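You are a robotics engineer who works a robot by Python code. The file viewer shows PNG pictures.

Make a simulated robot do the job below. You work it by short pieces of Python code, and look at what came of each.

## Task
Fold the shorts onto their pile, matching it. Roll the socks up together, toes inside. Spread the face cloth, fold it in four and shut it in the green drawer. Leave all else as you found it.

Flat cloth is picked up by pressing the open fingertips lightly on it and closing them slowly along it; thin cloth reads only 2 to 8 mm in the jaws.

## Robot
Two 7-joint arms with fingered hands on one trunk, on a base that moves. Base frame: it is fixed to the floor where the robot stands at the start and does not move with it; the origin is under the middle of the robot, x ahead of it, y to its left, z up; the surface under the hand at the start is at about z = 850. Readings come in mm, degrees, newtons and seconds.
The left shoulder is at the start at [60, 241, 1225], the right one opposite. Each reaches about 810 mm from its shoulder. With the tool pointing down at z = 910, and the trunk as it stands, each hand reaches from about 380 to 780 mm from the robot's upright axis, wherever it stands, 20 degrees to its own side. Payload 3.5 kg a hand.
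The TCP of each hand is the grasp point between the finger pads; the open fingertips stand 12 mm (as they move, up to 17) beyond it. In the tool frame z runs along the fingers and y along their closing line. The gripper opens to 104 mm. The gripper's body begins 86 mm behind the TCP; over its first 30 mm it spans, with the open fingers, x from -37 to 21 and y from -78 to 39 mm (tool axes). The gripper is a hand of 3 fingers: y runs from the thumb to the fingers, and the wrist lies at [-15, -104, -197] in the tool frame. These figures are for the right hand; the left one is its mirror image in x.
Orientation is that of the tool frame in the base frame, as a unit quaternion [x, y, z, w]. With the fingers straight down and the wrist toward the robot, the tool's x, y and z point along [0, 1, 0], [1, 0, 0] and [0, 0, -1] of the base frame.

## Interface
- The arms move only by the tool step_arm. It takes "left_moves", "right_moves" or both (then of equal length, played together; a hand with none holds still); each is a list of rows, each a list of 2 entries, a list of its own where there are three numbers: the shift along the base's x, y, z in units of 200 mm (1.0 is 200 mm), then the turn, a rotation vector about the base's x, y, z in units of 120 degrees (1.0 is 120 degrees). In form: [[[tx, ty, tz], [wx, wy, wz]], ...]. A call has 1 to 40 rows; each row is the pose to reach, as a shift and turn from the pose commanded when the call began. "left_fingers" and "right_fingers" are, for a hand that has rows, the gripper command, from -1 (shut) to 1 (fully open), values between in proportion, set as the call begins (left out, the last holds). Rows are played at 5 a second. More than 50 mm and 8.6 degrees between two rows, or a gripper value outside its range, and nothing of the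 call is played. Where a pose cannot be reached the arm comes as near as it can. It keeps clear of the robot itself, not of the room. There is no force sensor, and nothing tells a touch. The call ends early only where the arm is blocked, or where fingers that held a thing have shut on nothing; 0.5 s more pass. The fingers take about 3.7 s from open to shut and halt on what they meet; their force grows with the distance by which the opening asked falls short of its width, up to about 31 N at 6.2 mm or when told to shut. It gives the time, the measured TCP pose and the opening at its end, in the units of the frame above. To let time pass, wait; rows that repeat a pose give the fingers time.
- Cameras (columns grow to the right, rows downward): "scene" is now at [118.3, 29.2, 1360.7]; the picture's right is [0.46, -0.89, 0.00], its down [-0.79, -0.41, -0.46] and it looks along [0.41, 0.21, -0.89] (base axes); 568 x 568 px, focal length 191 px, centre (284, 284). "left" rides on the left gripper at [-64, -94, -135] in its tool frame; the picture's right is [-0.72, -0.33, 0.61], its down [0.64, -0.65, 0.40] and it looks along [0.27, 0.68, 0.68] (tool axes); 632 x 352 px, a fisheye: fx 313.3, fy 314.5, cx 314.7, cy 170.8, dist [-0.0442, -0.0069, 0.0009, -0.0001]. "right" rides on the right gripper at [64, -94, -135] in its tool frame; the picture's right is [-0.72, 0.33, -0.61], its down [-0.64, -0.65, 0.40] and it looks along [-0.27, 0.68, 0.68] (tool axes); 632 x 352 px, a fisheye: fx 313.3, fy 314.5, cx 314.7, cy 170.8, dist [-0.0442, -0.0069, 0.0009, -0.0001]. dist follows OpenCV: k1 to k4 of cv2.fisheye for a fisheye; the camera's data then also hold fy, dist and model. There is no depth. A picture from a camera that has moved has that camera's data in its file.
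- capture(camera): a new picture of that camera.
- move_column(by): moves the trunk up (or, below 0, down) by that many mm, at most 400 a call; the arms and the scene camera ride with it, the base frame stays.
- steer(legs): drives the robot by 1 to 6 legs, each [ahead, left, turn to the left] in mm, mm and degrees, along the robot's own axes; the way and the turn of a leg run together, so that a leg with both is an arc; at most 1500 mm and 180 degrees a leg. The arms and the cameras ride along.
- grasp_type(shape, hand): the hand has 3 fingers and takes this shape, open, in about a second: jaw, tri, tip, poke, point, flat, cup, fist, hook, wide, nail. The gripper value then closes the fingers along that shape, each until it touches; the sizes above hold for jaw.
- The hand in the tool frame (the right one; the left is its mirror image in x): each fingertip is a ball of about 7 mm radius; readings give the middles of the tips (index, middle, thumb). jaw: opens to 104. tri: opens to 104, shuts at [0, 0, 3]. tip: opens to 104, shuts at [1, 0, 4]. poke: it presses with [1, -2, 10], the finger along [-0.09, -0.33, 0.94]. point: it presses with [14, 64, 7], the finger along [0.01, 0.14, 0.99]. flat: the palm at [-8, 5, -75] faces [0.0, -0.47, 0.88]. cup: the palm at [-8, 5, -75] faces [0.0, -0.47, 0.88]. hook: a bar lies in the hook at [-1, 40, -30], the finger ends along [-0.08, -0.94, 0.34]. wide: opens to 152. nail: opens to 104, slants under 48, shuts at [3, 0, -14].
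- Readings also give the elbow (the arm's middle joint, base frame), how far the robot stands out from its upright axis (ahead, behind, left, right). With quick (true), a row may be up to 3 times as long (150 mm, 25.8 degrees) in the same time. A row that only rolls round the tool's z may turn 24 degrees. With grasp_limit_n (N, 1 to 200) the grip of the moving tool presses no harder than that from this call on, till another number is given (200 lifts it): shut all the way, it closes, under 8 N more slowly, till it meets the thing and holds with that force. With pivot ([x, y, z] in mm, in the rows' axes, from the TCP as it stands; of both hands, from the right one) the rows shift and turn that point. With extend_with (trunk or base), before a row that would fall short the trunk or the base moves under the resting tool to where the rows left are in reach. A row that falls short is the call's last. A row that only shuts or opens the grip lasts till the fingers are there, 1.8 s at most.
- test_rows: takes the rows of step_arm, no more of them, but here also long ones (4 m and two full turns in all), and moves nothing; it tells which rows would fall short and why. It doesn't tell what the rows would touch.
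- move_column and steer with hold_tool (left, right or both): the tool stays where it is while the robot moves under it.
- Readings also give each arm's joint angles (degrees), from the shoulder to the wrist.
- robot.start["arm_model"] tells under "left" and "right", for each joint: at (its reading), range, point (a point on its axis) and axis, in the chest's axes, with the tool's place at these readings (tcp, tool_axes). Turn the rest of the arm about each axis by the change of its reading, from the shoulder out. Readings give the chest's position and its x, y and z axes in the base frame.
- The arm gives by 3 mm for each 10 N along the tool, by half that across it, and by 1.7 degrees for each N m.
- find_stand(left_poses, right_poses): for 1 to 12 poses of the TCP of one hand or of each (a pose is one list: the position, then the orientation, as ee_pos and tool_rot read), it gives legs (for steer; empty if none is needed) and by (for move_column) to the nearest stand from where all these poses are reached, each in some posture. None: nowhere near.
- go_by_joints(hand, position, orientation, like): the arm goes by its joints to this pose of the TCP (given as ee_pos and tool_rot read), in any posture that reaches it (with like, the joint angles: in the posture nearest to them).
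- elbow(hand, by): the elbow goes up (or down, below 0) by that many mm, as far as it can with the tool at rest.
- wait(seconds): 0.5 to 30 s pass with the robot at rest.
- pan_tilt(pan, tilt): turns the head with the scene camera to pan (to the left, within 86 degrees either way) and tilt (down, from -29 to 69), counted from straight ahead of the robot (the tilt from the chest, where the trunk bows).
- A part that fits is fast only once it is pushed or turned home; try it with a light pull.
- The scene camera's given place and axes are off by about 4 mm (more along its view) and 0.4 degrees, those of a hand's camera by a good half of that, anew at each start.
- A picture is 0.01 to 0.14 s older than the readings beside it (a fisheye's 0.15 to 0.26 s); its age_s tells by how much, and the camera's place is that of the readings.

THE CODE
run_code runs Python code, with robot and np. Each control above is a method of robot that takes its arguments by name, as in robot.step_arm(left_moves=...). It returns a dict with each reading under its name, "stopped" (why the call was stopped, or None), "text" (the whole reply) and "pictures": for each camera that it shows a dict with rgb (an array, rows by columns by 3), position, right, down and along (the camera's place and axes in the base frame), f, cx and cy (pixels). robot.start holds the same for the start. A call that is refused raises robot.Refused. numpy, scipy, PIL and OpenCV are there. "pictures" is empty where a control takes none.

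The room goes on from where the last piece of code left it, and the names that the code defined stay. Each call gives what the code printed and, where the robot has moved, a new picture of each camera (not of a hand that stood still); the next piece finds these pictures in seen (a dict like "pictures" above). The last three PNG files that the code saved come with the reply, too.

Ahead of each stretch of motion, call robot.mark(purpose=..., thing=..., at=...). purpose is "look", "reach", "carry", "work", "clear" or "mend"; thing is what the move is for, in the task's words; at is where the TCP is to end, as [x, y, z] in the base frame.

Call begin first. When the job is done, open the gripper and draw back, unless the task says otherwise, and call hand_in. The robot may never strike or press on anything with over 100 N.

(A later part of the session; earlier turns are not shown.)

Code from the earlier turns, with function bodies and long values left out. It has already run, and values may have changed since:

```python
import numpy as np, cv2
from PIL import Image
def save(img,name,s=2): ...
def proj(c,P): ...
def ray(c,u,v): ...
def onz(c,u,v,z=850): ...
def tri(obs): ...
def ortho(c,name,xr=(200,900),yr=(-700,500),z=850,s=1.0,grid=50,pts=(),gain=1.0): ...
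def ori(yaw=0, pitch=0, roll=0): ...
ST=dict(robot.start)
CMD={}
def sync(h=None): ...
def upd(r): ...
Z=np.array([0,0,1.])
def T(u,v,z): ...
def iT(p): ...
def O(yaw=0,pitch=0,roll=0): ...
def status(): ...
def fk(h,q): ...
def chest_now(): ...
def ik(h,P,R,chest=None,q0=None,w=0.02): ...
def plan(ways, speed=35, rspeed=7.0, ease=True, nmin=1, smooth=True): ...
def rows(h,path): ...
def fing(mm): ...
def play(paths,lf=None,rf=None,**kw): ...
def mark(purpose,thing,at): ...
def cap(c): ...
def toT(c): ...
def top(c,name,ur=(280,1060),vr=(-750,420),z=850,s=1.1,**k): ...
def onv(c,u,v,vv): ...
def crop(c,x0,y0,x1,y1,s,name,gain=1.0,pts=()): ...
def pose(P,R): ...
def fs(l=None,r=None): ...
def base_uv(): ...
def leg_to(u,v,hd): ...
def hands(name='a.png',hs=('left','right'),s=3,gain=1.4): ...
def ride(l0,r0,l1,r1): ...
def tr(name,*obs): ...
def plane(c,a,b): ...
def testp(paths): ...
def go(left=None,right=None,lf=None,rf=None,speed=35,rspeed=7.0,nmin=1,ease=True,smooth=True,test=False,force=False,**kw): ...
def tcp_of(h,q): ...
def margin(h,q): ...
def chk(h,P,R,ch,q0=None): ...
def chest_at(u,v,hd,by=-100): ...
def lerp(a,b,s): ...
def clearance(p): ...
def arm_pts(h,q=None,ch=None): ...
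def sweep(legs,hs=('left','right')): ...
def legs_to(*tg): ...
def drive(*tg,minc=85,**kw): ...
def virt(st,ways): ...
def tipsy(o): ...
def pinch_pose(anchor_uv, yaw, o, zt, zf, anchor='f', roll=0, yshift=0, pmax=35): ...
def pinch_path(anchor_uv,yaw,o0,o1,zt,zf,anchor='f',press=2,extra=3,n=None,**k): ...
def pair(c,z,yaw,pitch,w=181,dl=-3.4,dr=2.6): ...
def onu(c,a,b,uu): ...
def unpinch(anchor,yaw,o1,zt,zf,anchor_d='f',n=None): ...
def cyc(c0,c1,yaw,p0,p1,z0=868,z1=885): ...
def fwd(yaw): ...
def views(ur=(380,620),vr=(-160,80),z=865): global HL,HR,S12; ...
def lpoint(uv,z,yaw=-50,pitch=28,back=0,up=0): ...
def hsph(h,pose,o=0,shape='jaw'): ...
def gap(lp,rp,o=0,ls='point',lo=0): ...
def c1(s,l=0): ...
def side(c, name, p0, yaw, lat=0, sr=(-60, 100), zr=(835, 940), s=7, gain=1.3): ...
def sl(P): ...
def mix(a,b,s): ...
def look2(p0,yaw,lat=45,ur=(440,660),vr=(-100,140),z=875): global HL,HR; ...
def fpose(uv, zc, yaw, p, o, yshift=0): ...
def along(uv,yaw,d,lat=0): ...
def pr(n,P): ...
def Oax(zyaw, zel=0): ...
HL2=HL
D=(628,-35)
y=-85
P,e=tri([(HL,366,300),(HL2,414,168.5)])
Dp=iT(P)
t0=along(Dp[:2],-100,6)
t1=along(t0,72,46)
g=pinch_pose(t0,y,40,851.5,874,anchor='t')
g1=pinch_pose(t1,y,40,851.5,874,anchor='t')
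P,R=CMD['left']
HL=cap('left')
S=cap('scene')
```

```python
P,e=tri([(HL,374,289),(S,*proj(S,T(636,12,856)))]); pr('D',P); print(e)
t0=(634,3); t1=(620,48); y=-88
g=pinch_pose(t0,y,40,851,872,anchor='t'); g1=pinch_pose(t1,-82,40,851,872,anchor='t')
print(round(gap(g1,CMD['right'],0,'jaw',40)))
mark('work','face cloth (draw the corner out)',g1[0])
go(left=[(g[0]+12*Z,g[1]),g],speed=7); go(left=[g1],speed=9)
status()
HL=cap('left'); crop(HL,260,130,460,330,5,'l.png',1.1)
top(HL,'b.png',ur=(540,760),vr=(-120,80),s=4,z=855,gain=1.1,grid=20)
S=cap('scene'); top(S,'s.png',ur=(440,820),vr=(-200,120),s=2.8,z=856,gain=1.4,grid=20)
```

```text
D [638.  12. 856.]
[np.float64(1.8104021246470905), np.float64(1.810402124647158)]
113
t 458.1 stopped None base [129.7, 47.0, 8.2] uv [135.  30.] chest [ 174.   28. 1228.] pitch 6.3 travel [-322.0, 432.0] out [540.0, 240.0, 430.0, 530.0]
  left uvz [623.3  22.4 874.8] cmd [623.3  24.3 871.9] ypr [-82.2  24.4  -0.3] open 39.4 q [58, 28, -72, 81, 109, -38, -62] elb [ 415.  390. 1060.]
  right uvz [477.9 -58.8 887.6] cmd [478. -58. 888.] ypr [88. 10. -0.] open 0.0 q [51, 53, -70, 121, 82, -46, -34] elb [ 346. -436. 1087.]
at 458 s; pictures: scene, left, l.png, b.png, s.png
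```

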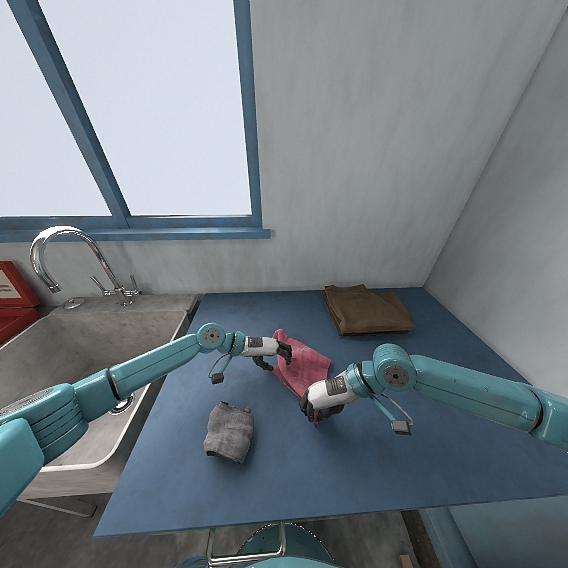

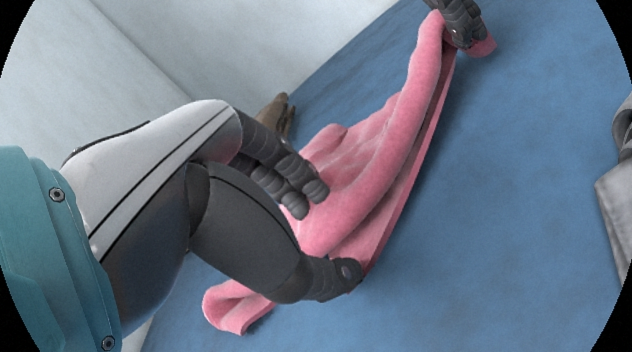

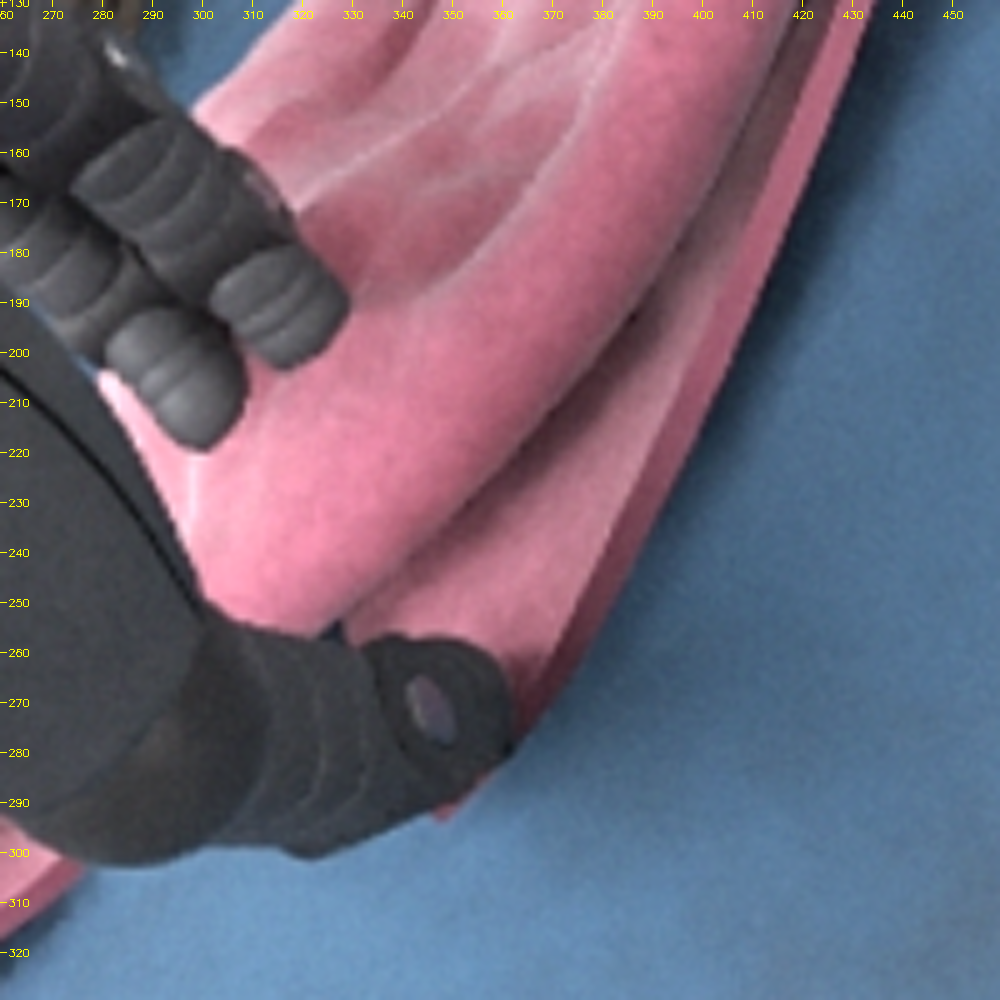

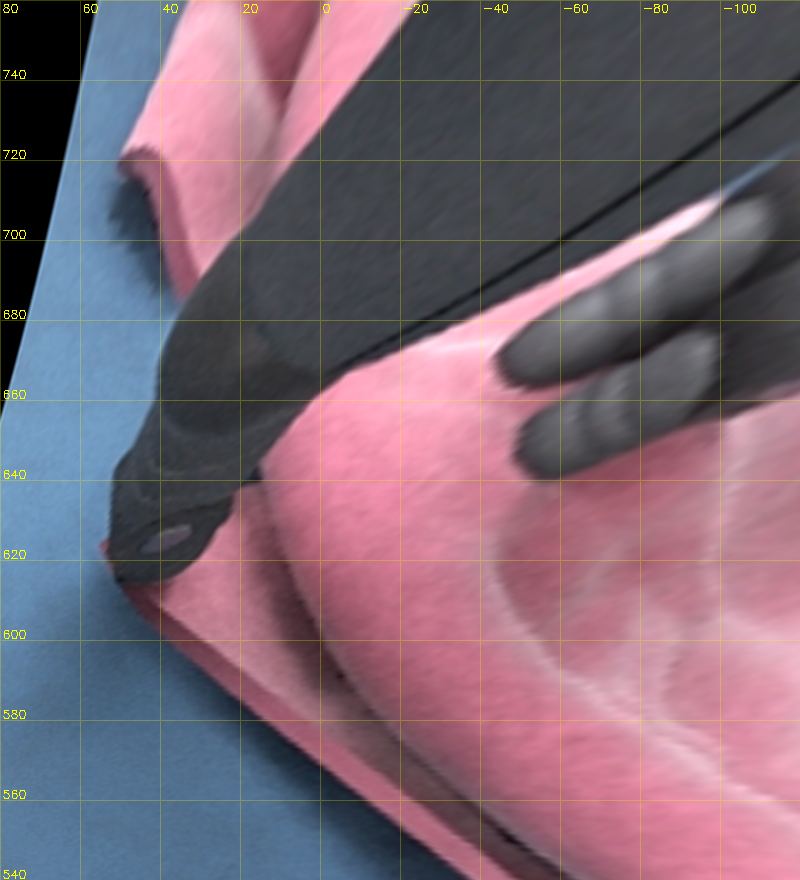

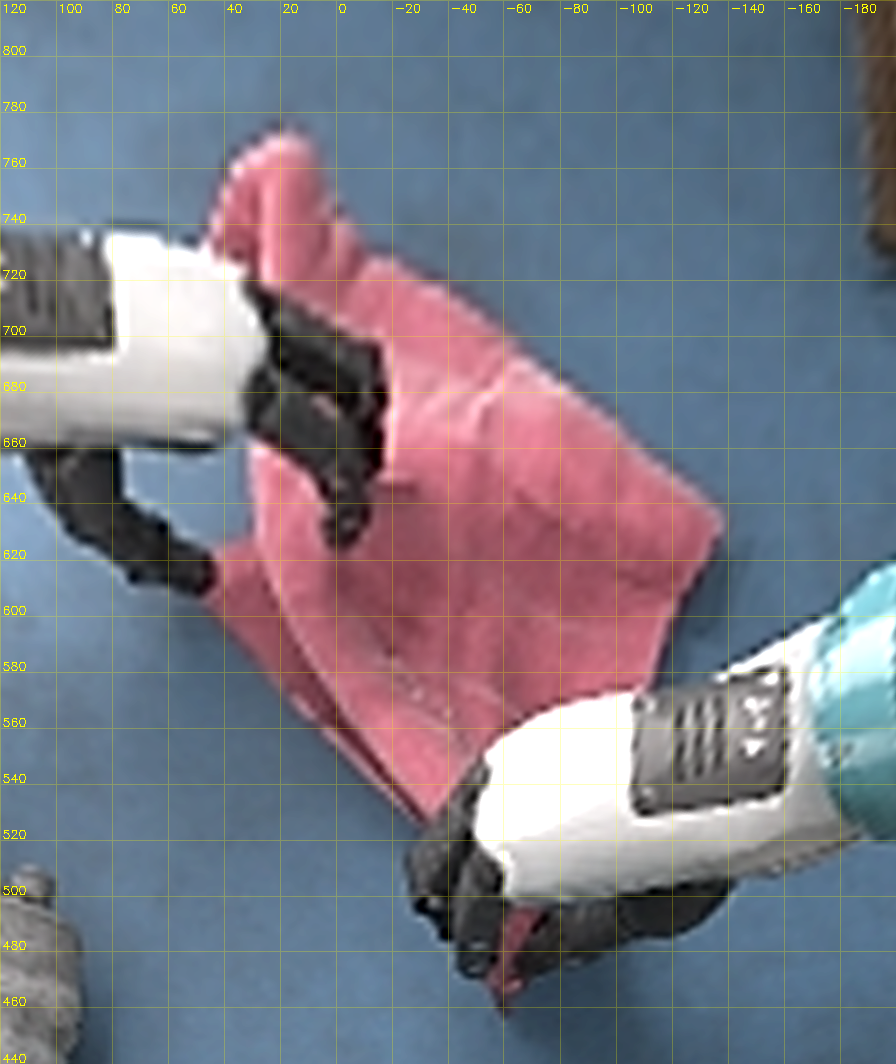

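```python
rw=[(T(478,-60,884),O(65,8)),(T(479,-61,880),O(36,6))]
go(right=rw,test=True); print([round(gap(CMD['left'],b,0,'jaw',40)) for b in rw])
mark('work','face cloth (open the fold)',rw[-1][0])
go(right=rw,rspeed=5)
status(); print(ST['right_fingertips'])
HL=cap('left'); crop(HL,260,130,460,330,5,'l.png',1.1)
top(HL,'b.png',ur=(540,760),vr=(-120,80),s=4,z=855,gain=1.1,grid=20)
S=cap('scene'); top(S,'s.png',ur=(440,820),vr=(-260,120),s=2.6,z=856,gain=1.4,grid=20)
```

```text
9 rows; every row is in reach
[107, 105]
t 461.3 stopped None base [129.7, 47.0, 8.2] uv [135.  30.] chest [ 174.   28. 1228.] pitch 6.3 travel [-322.0, 432.0] out [540.0, 240.0, 430.0, 510.0]
  left uvz [622.3  22.3 874.8] cmd [623.3  24.3 871.9] ypr [-82.1  24.4  -0.4] open 40.3 q [58, 28, -72, 81, 109, -38, -62] elb [ 415.  390. 1060.]
  right uvz [479.6 -61.  880.7] cmd [479. -61. 880.] ypr [36.1  6.2  0.3] open 0.0 q [29, 46, -61, 139, 16, -70, 41] elb [ 299. -410. 1021.]
[[5.9, 6.3, 4.5], [-5.5, 6.8, 5.8], [2.0, -8.9, 2.9]]
at 461 s; pictures: scene, right, l.png, b.png, s.png
```

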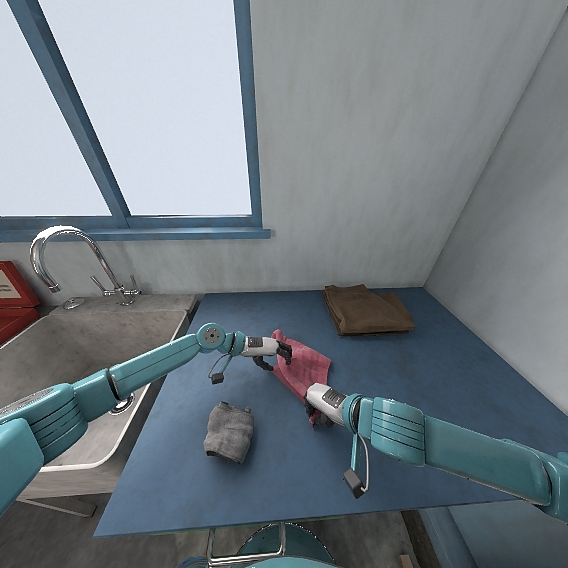

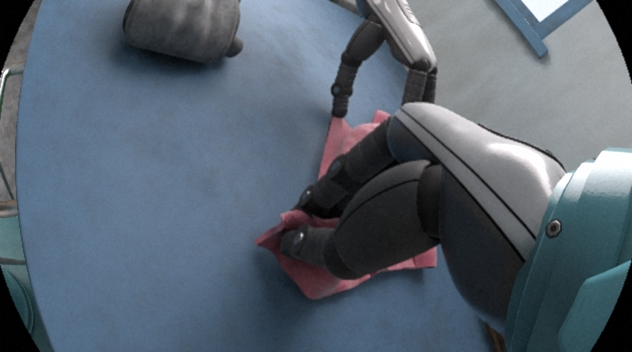

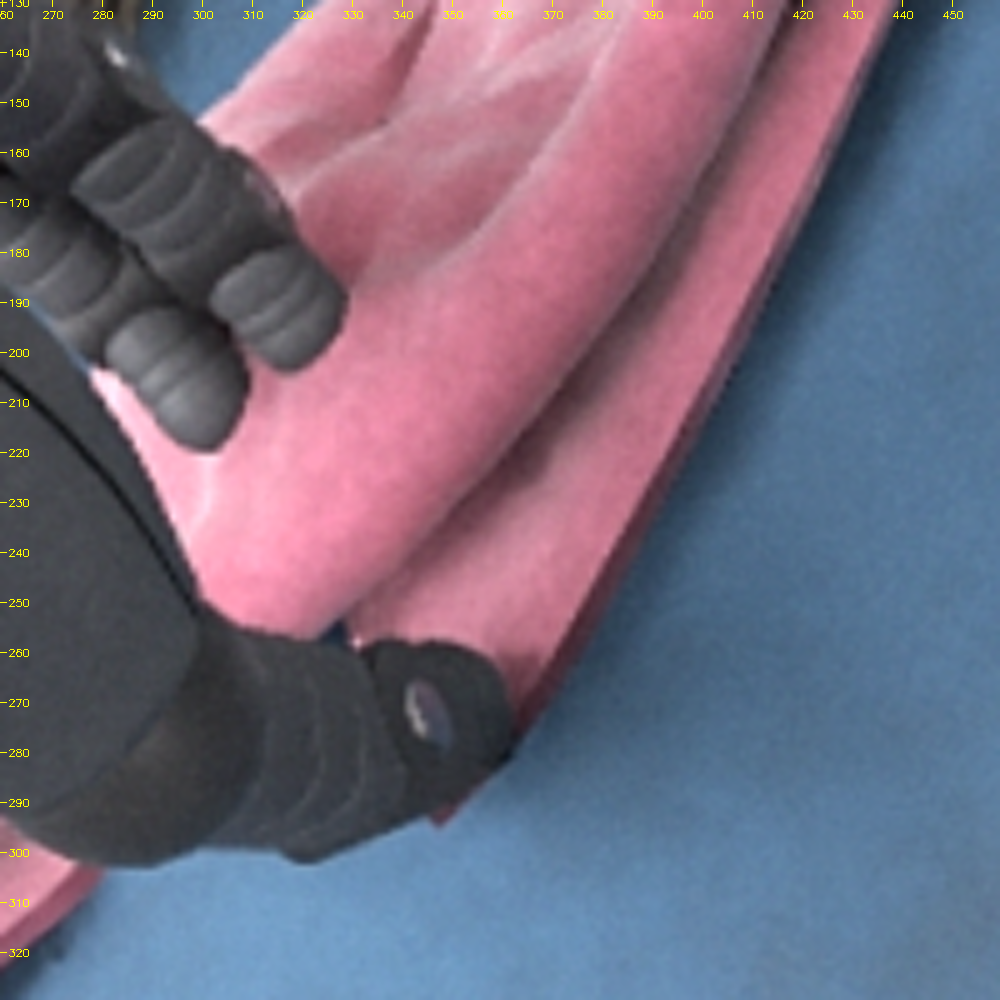

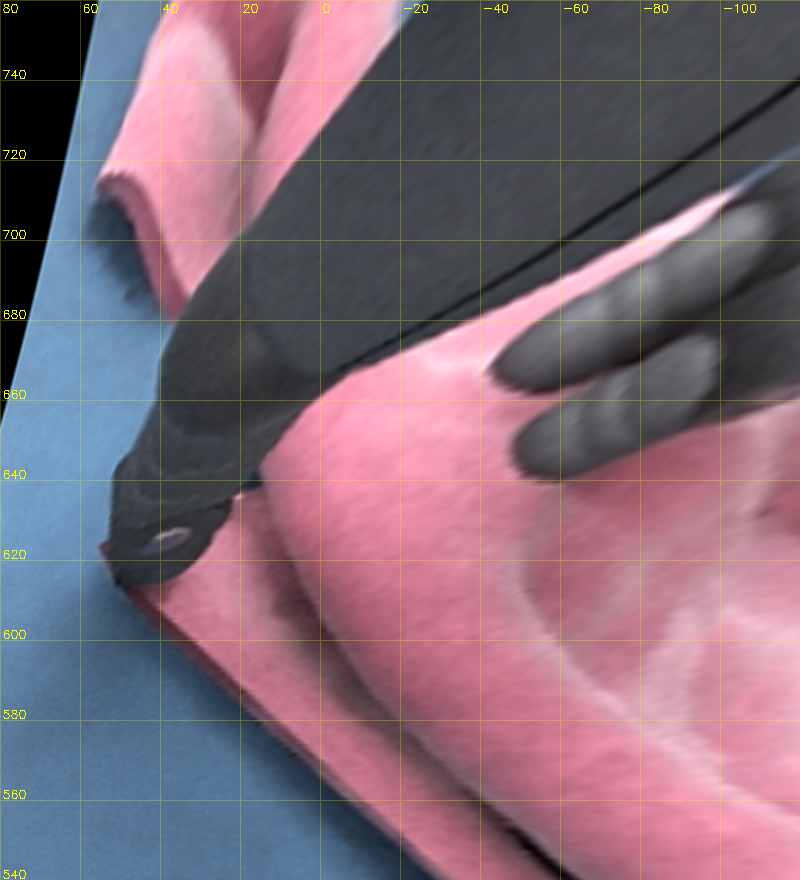

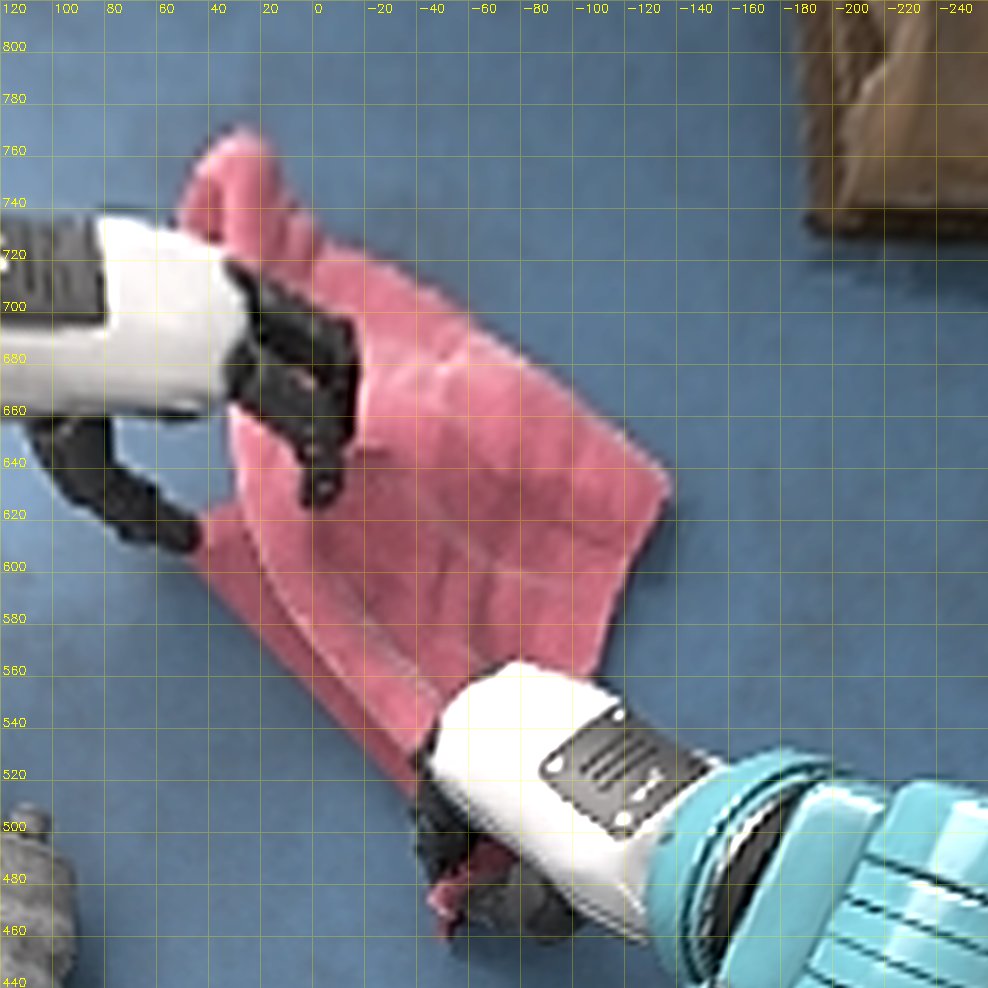

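```python
def tpose(uv,zc,yaw,p,o):
    R=O(yaw,p); yf,yt=tipsy(o); return T(*uv,zc)-R.apply([0,yt,2.9]),R
t1=(620,48); zc=858.3
s1=[tpose(t1,zc,-82-20*min(1,(i+1)/7),min(36,24+4*(i+1)),max(6,40-5.6*(i+1))) for i in range(7)]
s2=[tpose(t1,zc,-102,p,6) for p in (30,24,18)]
def pz(o,zf): 
    yf,yt=tipsy(o); return np.degrees(np.arcsin((zf+7-zc-2)/(yf-yt))+np.arctan2(1.2,yf-yt))
s3=[tpose(t1,zc,-102,pz(o,856.5),o) for o in np.minimum(46,6+5.6*np.arange(1,10))]
print(pz(6,856.5),pz(46,856.5),testp({'left':s1+s2+s3})[:60])
mark('work','face cloth (free the corner)',s3[-1][0])
play({'left':s1+s2},lf=6)
print(ST['left_fingertips'],ST['left_opening'])
HL=cap('left'); crop(HL,260,130,460,330,5,'l0.png',1.1)
play({'left':s3},lf=46)
status(); print(ST['left_fingertips'])
HL=cap('left'); crop(HL,260,130,460,330,5,'l.png',1.1)
```

```text
12.640526583796555 4.202988266634437 every row is in reach
left fingertips at the last pose, as n
[[-6.4, 10.0, 4.0], [11.0, 9.5, 4.6], [0.1, -9.0, 2.7]] 4.8
t 465.8 stopped None base [129.7, 47.0, 8.2] uv [135.  30.] chest [ 174.   28. 1228.] pitch 6.3 travel [-322.0, 432.0] out [570.0, 240.0, 370.0, 510.0]
  left uvz [614.   18.2 864.4] cmd [613.7  18.5 863.4] ypr [-102.     4.2    0.2] open 45.8 q [70, 17, -79, 69, 101, -60, -63] elb [ 461.  330. 1097.]
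  right uvz [478.5 -61.9 880. ] cmd [479. -61. 880.] ypr [36.1  5.9  0.2] open 0.0 q [29, 46, -61, 139, 16, -70, 41] elb [ 299. -410. 1021.]
[[-5.9, 30.2, 4.8], [10.8, 30.0, 3.3], [-0.2, -31.5, 2.9]]
at 466 s; pictures: scene, left, l0.png, l.png
```

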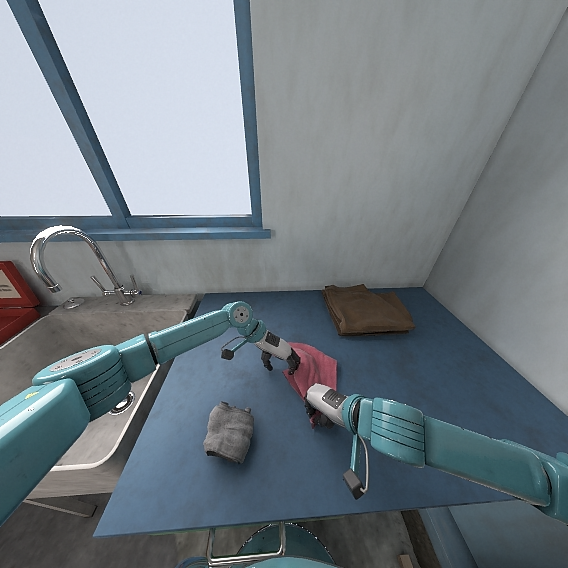

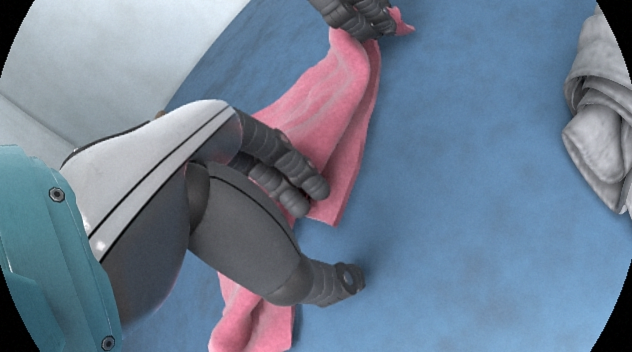

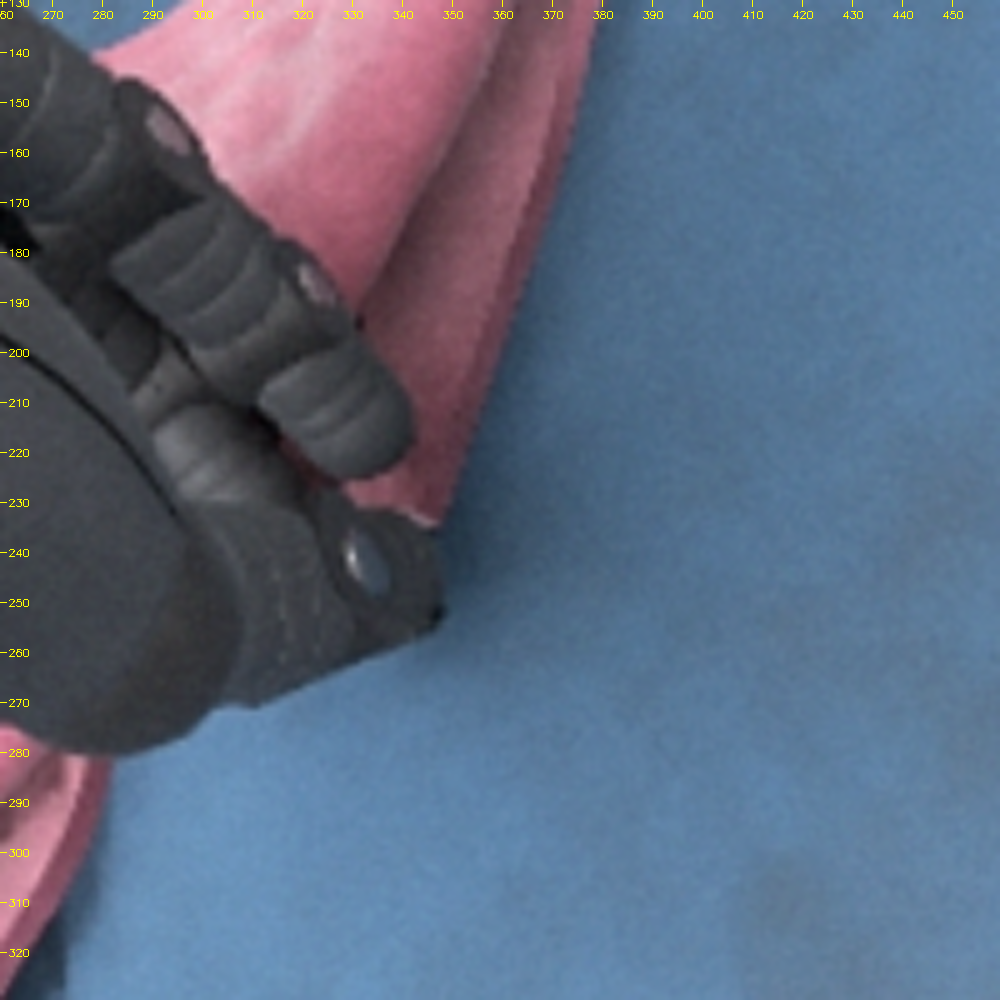

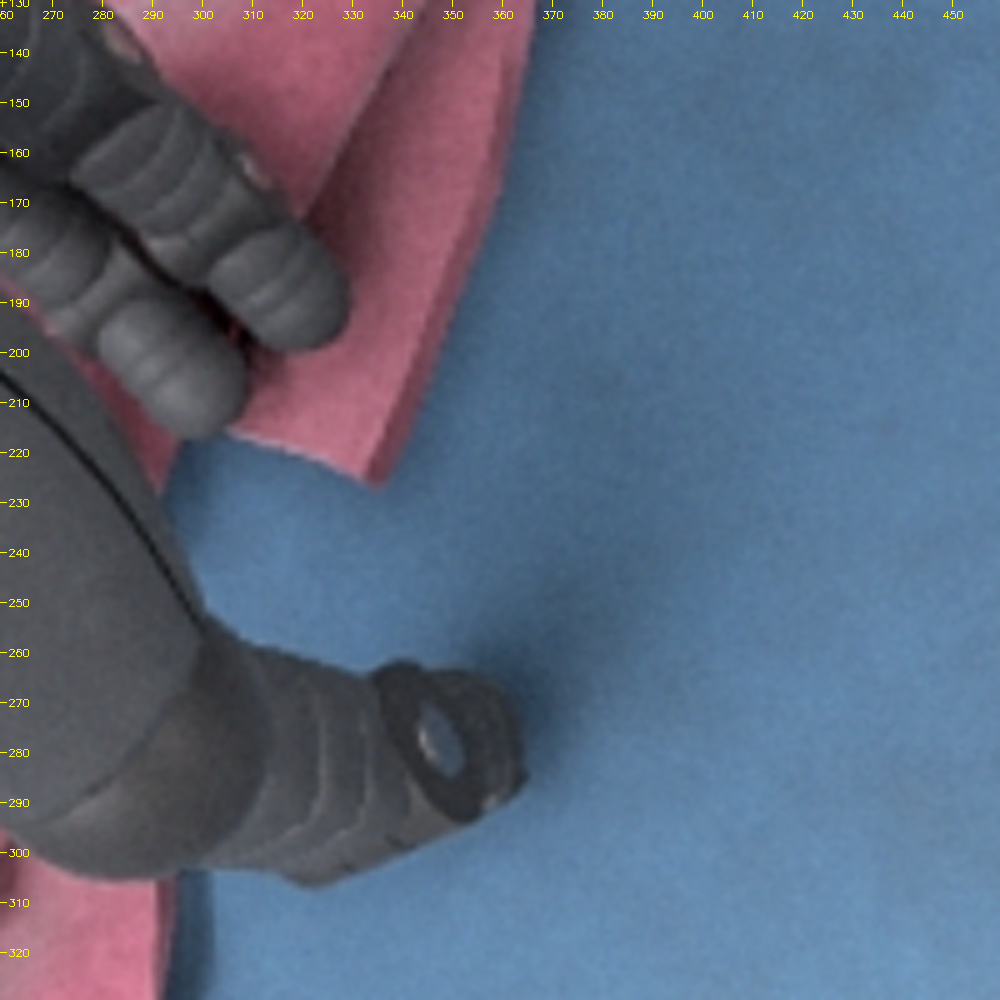

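```python
P,R=CMD['left']; fc=iT(P+R.apply([0,30.1,4.1])); print(np.round(fc)); pr('tip',onz(HL,335,227,853))
A=(fc[0],fc[1]); y=-102
path=[pinch_pose(A,y,46,851,853)]+pinch_path(A,y,46,2,851,853.5,n=8,pmax=22,press=1.5,extra=3)
mark('reach','face cloth (second corner)',path[-1][0])
play({'left':path[:1]}); play({'left':path[1:]},lf=0)
status(); print(ST['left_fingertips'])
HL=cap('left'); crop(HL,260,130,460,330,5,'l.png',1.2)
HR=cap('right'); crop(HR,300,40,460,160,6,'r.png',1.3)
```

```text
[607. -11. 862.]
tip [612.  11. 853.]
t 469.0 stopped None base [129.7, 47.0, 8.2] uv [135.  30.] chest [ 174.   28. 1228.] pitch 6.3 travel [-322.0, 432.0] out [570.0, 240.0, 370.0, 510.0]
  left uvz [609.1  -7.1 864.4] cmd [608.3  -7.  862.2] ypr [-1.019e+02  1.330e+01  1.000e-01] open 0.0 q [65, 15, -74, 66, 106, -58, -70] elb [ 452.  322. 1077.]
  right uvz [478.5 -61.9 880.1] cmd [479. -61. 880.] ypr [36.1  5.9  0.2] open 0.0 q [29, 46, -61, 139, 16, -70, 41] elb [ 299. -410. 1021.]
[[-6.8, 2.2, 3.9], [11.8, -1.2, 4.6], [1.3, -2.8, 2.5]]
at 469 s; pictures: scene, left, l.png, r.png
```

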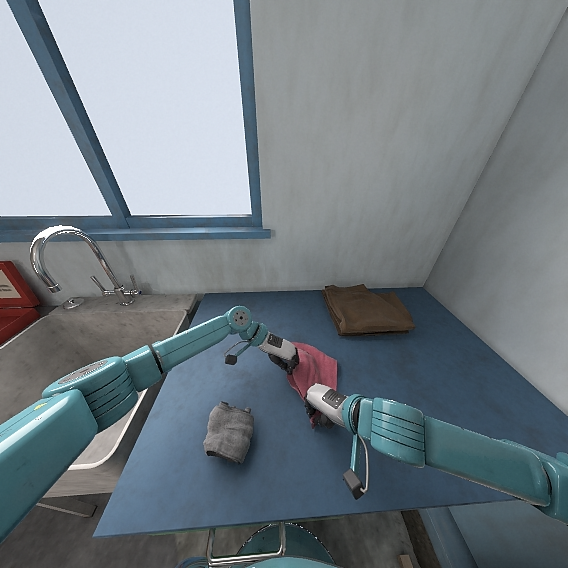

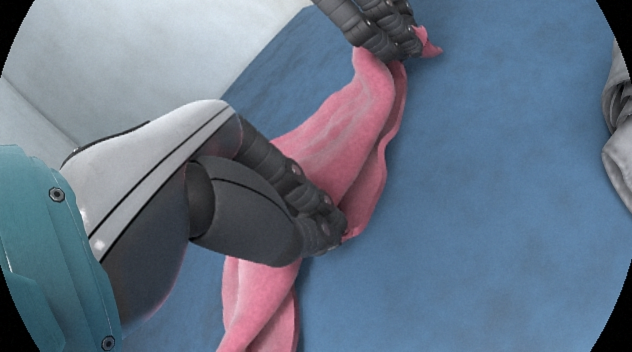

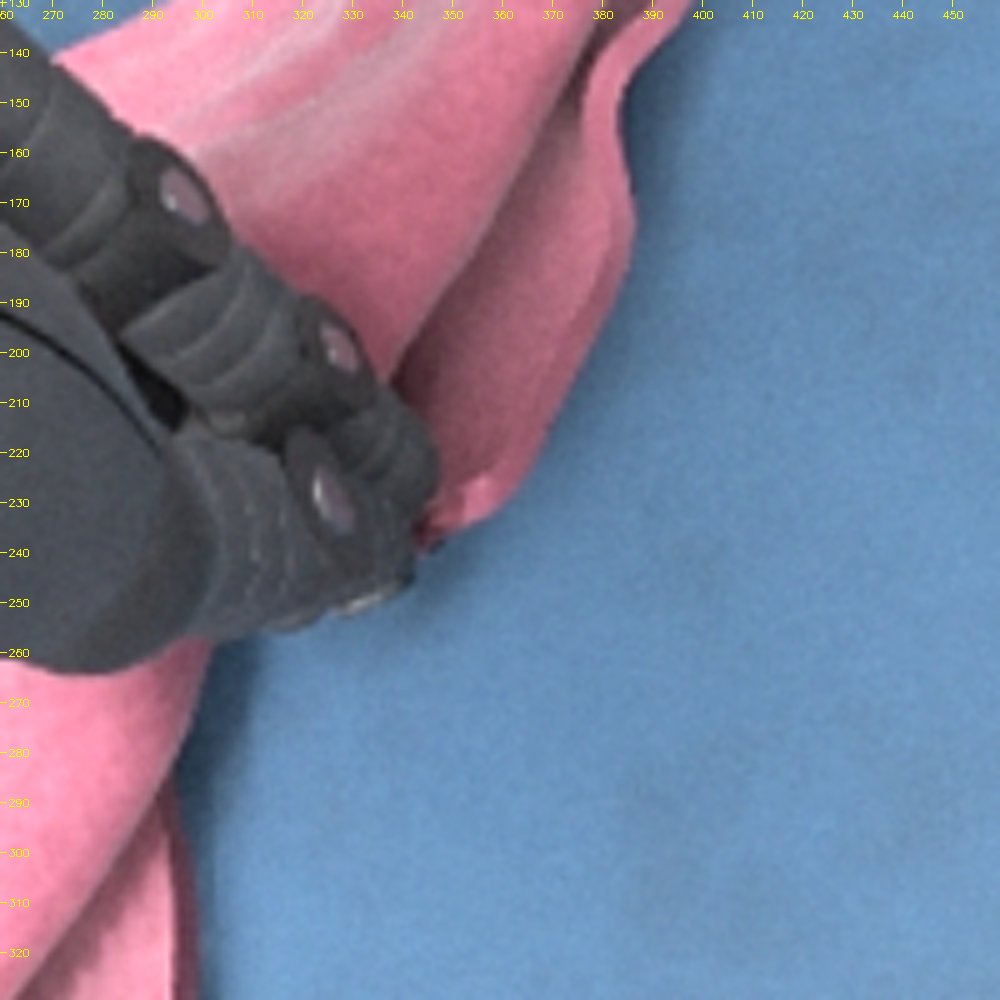

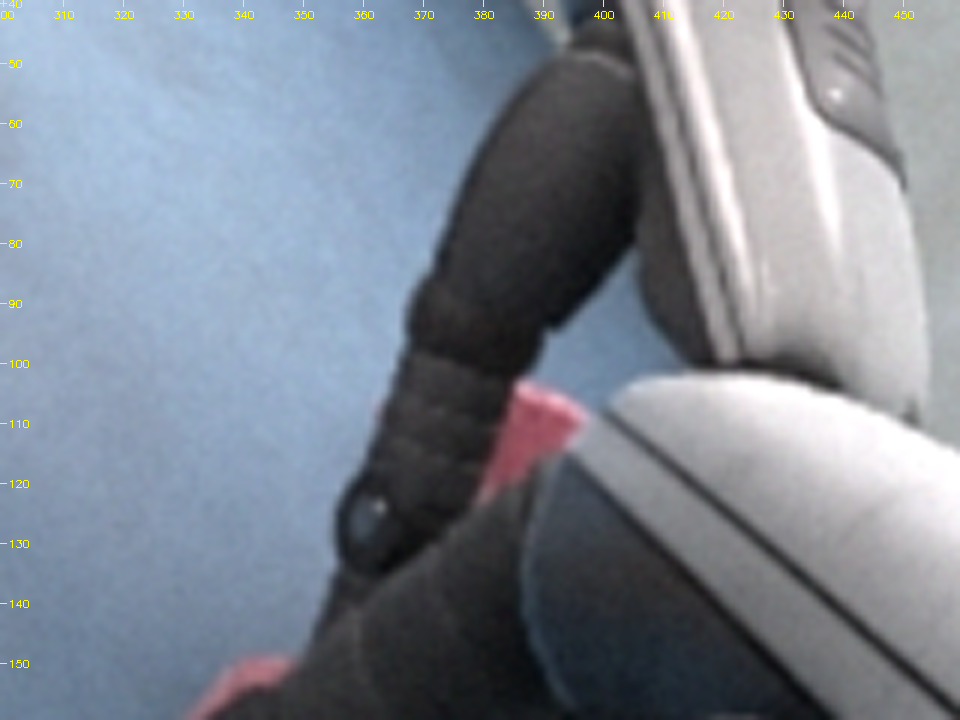

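```python
P,R=CMD['left']
mark('work','face cloth (raise the corner)',P+28*Z)
go(left=[(P+28*Z-14*fwd(y),R)],speed=9)
status(); print(ST['left_fingertips'])
HL=cap('left'); crop(HL,260,130,460,330,5,'l.png',1.2)
S=cap('scene'); top(S,'s.png',ur=(440,820),vr=(-260,120),s=2.6,z=856,gain=1.4,grid=20)
```

```text
t 470.8 stopped None base [129.7, 47.0, 8.2] uv [135.  30.] chest [ 174.   28. 1229.] pitch 6.3 travel [-322.0, 432.0] out [580.0, 240.0, 380.0, 510.0]
  left uvz [611.7   7.1 890.2] cmd [611.2   6.7 890.2] ypr [-101.8   13.2    0. ] open 0.0 q [68, 18, -74, 70, 108, -60, -68] elb [ 454.  339. 1091.]
  right uvz [478.6 -61.9 880. ] cmd [479. -61. 880.] ypr [36.1  5.9  0.2] open 0.0 q [29, 46, -61, 139, 16, -70, 41] elb [ 299. -410. 1022.]
[[-6.8, 3.4, 5.0], [10.8, 1.8, 3.4], [0.5, -4.6, 3.7]]
at 472 s; pictures: scene, left, l.png, s.png
```

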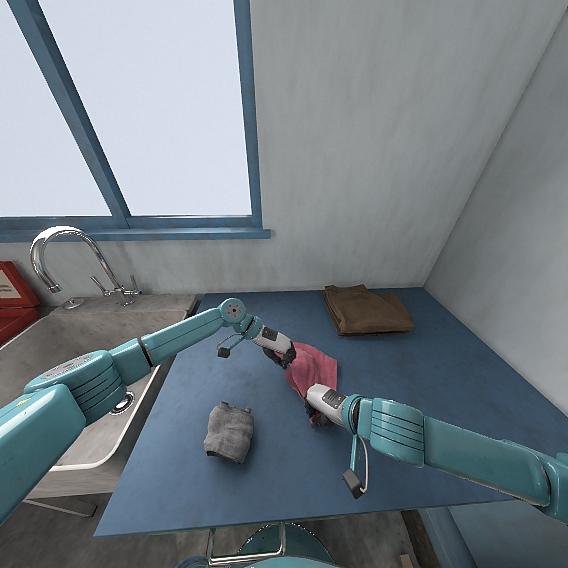

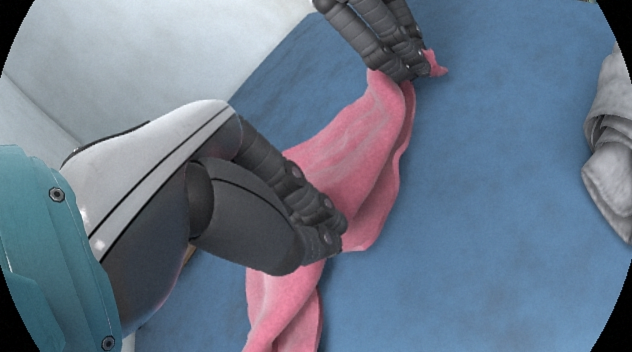

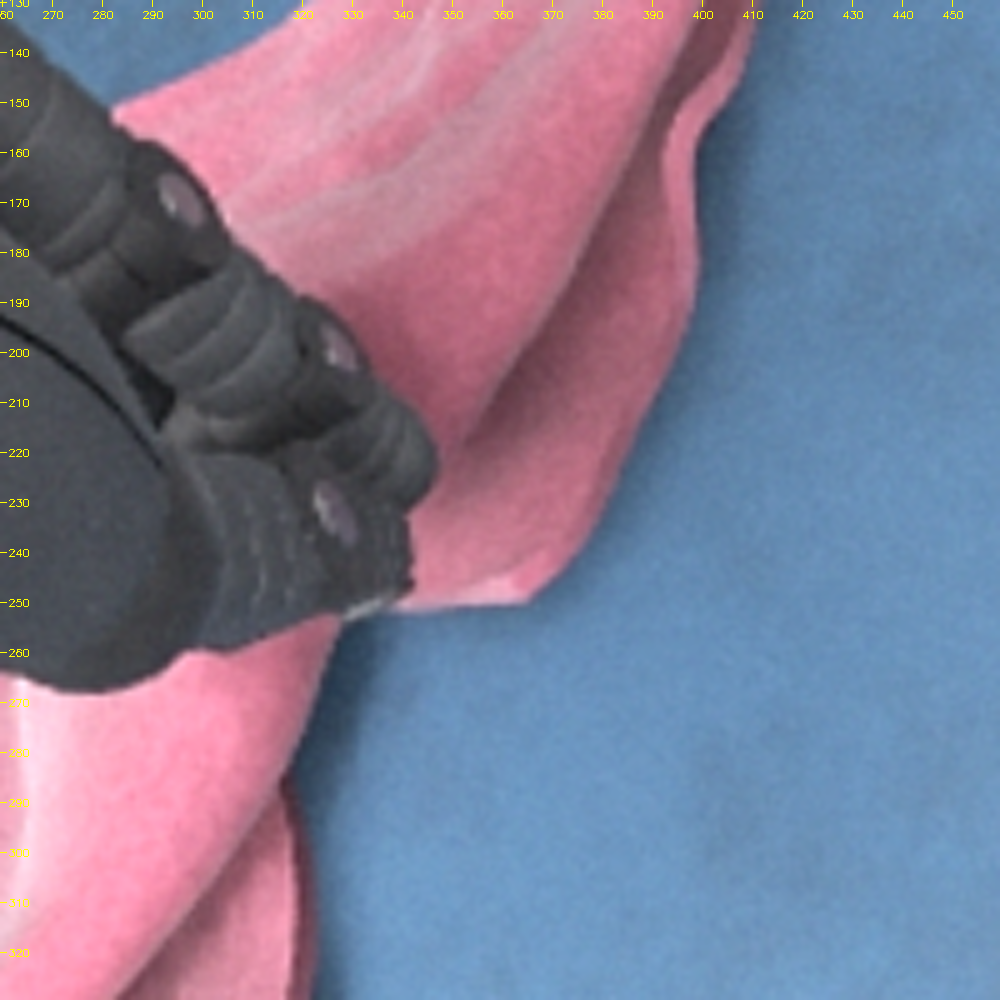

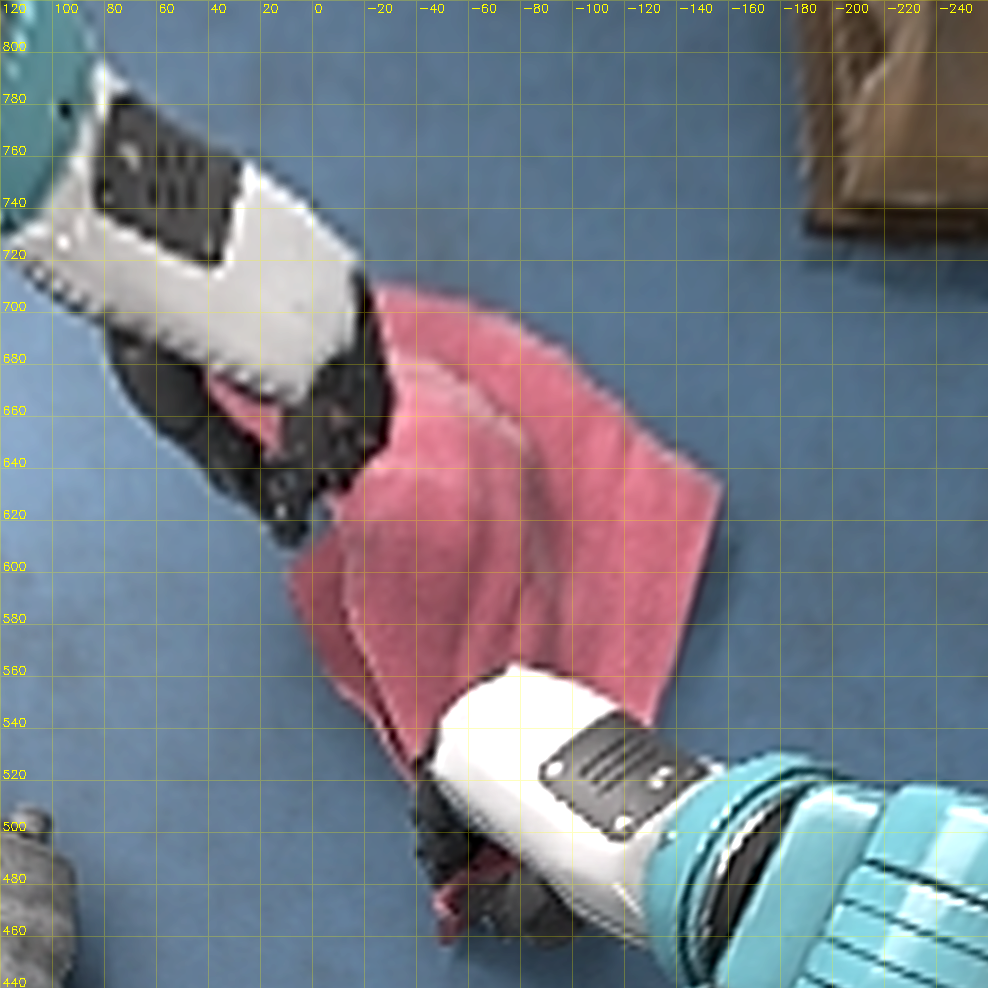

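```python
for px in [(365,250),(378,238),(398,196),(340,251),(352,220),(372,190)]: pr(px,onz(HL,*px,853.5))
top(HL,'b.png',ur=(520,700),vr=(-100,60),s=5,z=854,gain=1.2,grid=10)
```

```text
(365, 250) [609.   4. 854.]
(378, 238) [597.   5. 854.]
(398, 196) [569.  -8. 854.]
(340, 251) [623. -12. 854.]
(352, 220) [603. -25. 854.]
(372, 190) [578. -31. 854.]
at 472 s; pictures: b.png
```

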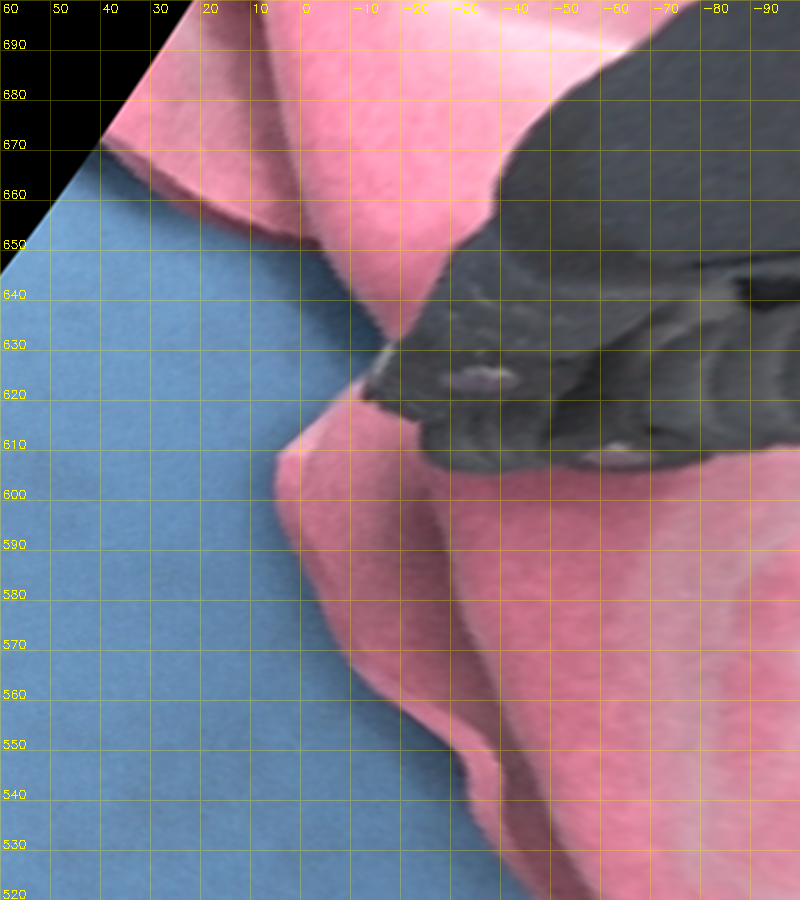

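```python
status()
```

```text
t 470.8 stopped None base [129.7, 47.0, 8.2] uv [135.  30.] chest [ 174.   28. 1229.] pitch 6.3 travel [-322.0, 432.0] out [580.0, 240.0, 380.0, 510.0]
  left uvz [611.7   7.1 890.2] cmd [611.2   6.7 890.2] ypr [-101.8   13.2    0. ] open 0.0 q [68, 18, -74, 70, 108, -60, -68] elb [ 454.  339. 1091.]
  right uvz [478.6 -61.9 880. ] cmd [479. -61. 880.] ypr [36.1  5.9  0.2] open 0.0 q [29, 46, -61, 139, 16, -70, 41] elb [ 299. -410. 1022.]
at 472 s; pictures: none, as the robot has not moved
```

```python
cs,cl,cr=cap('scene'),cap('left'),cap('right')
top(cs,'a.png',ur=(380,800),vr=(-260,260),z=855,s=2.2)
Image.fromarray(cv2.resize(cl['rgb'],None,fx=2,fy=2,interpolation=cv2.INTER_CUBIC)).save('b.png')
Image.fromarray(cv2.resize(cr['rgb'],None,fx=2,fy=2,interpolation=cv2.INTER_CUBIC)).save('c.png')
```

```text
at 472 s; pictures: a.png, b.png, c.png
```

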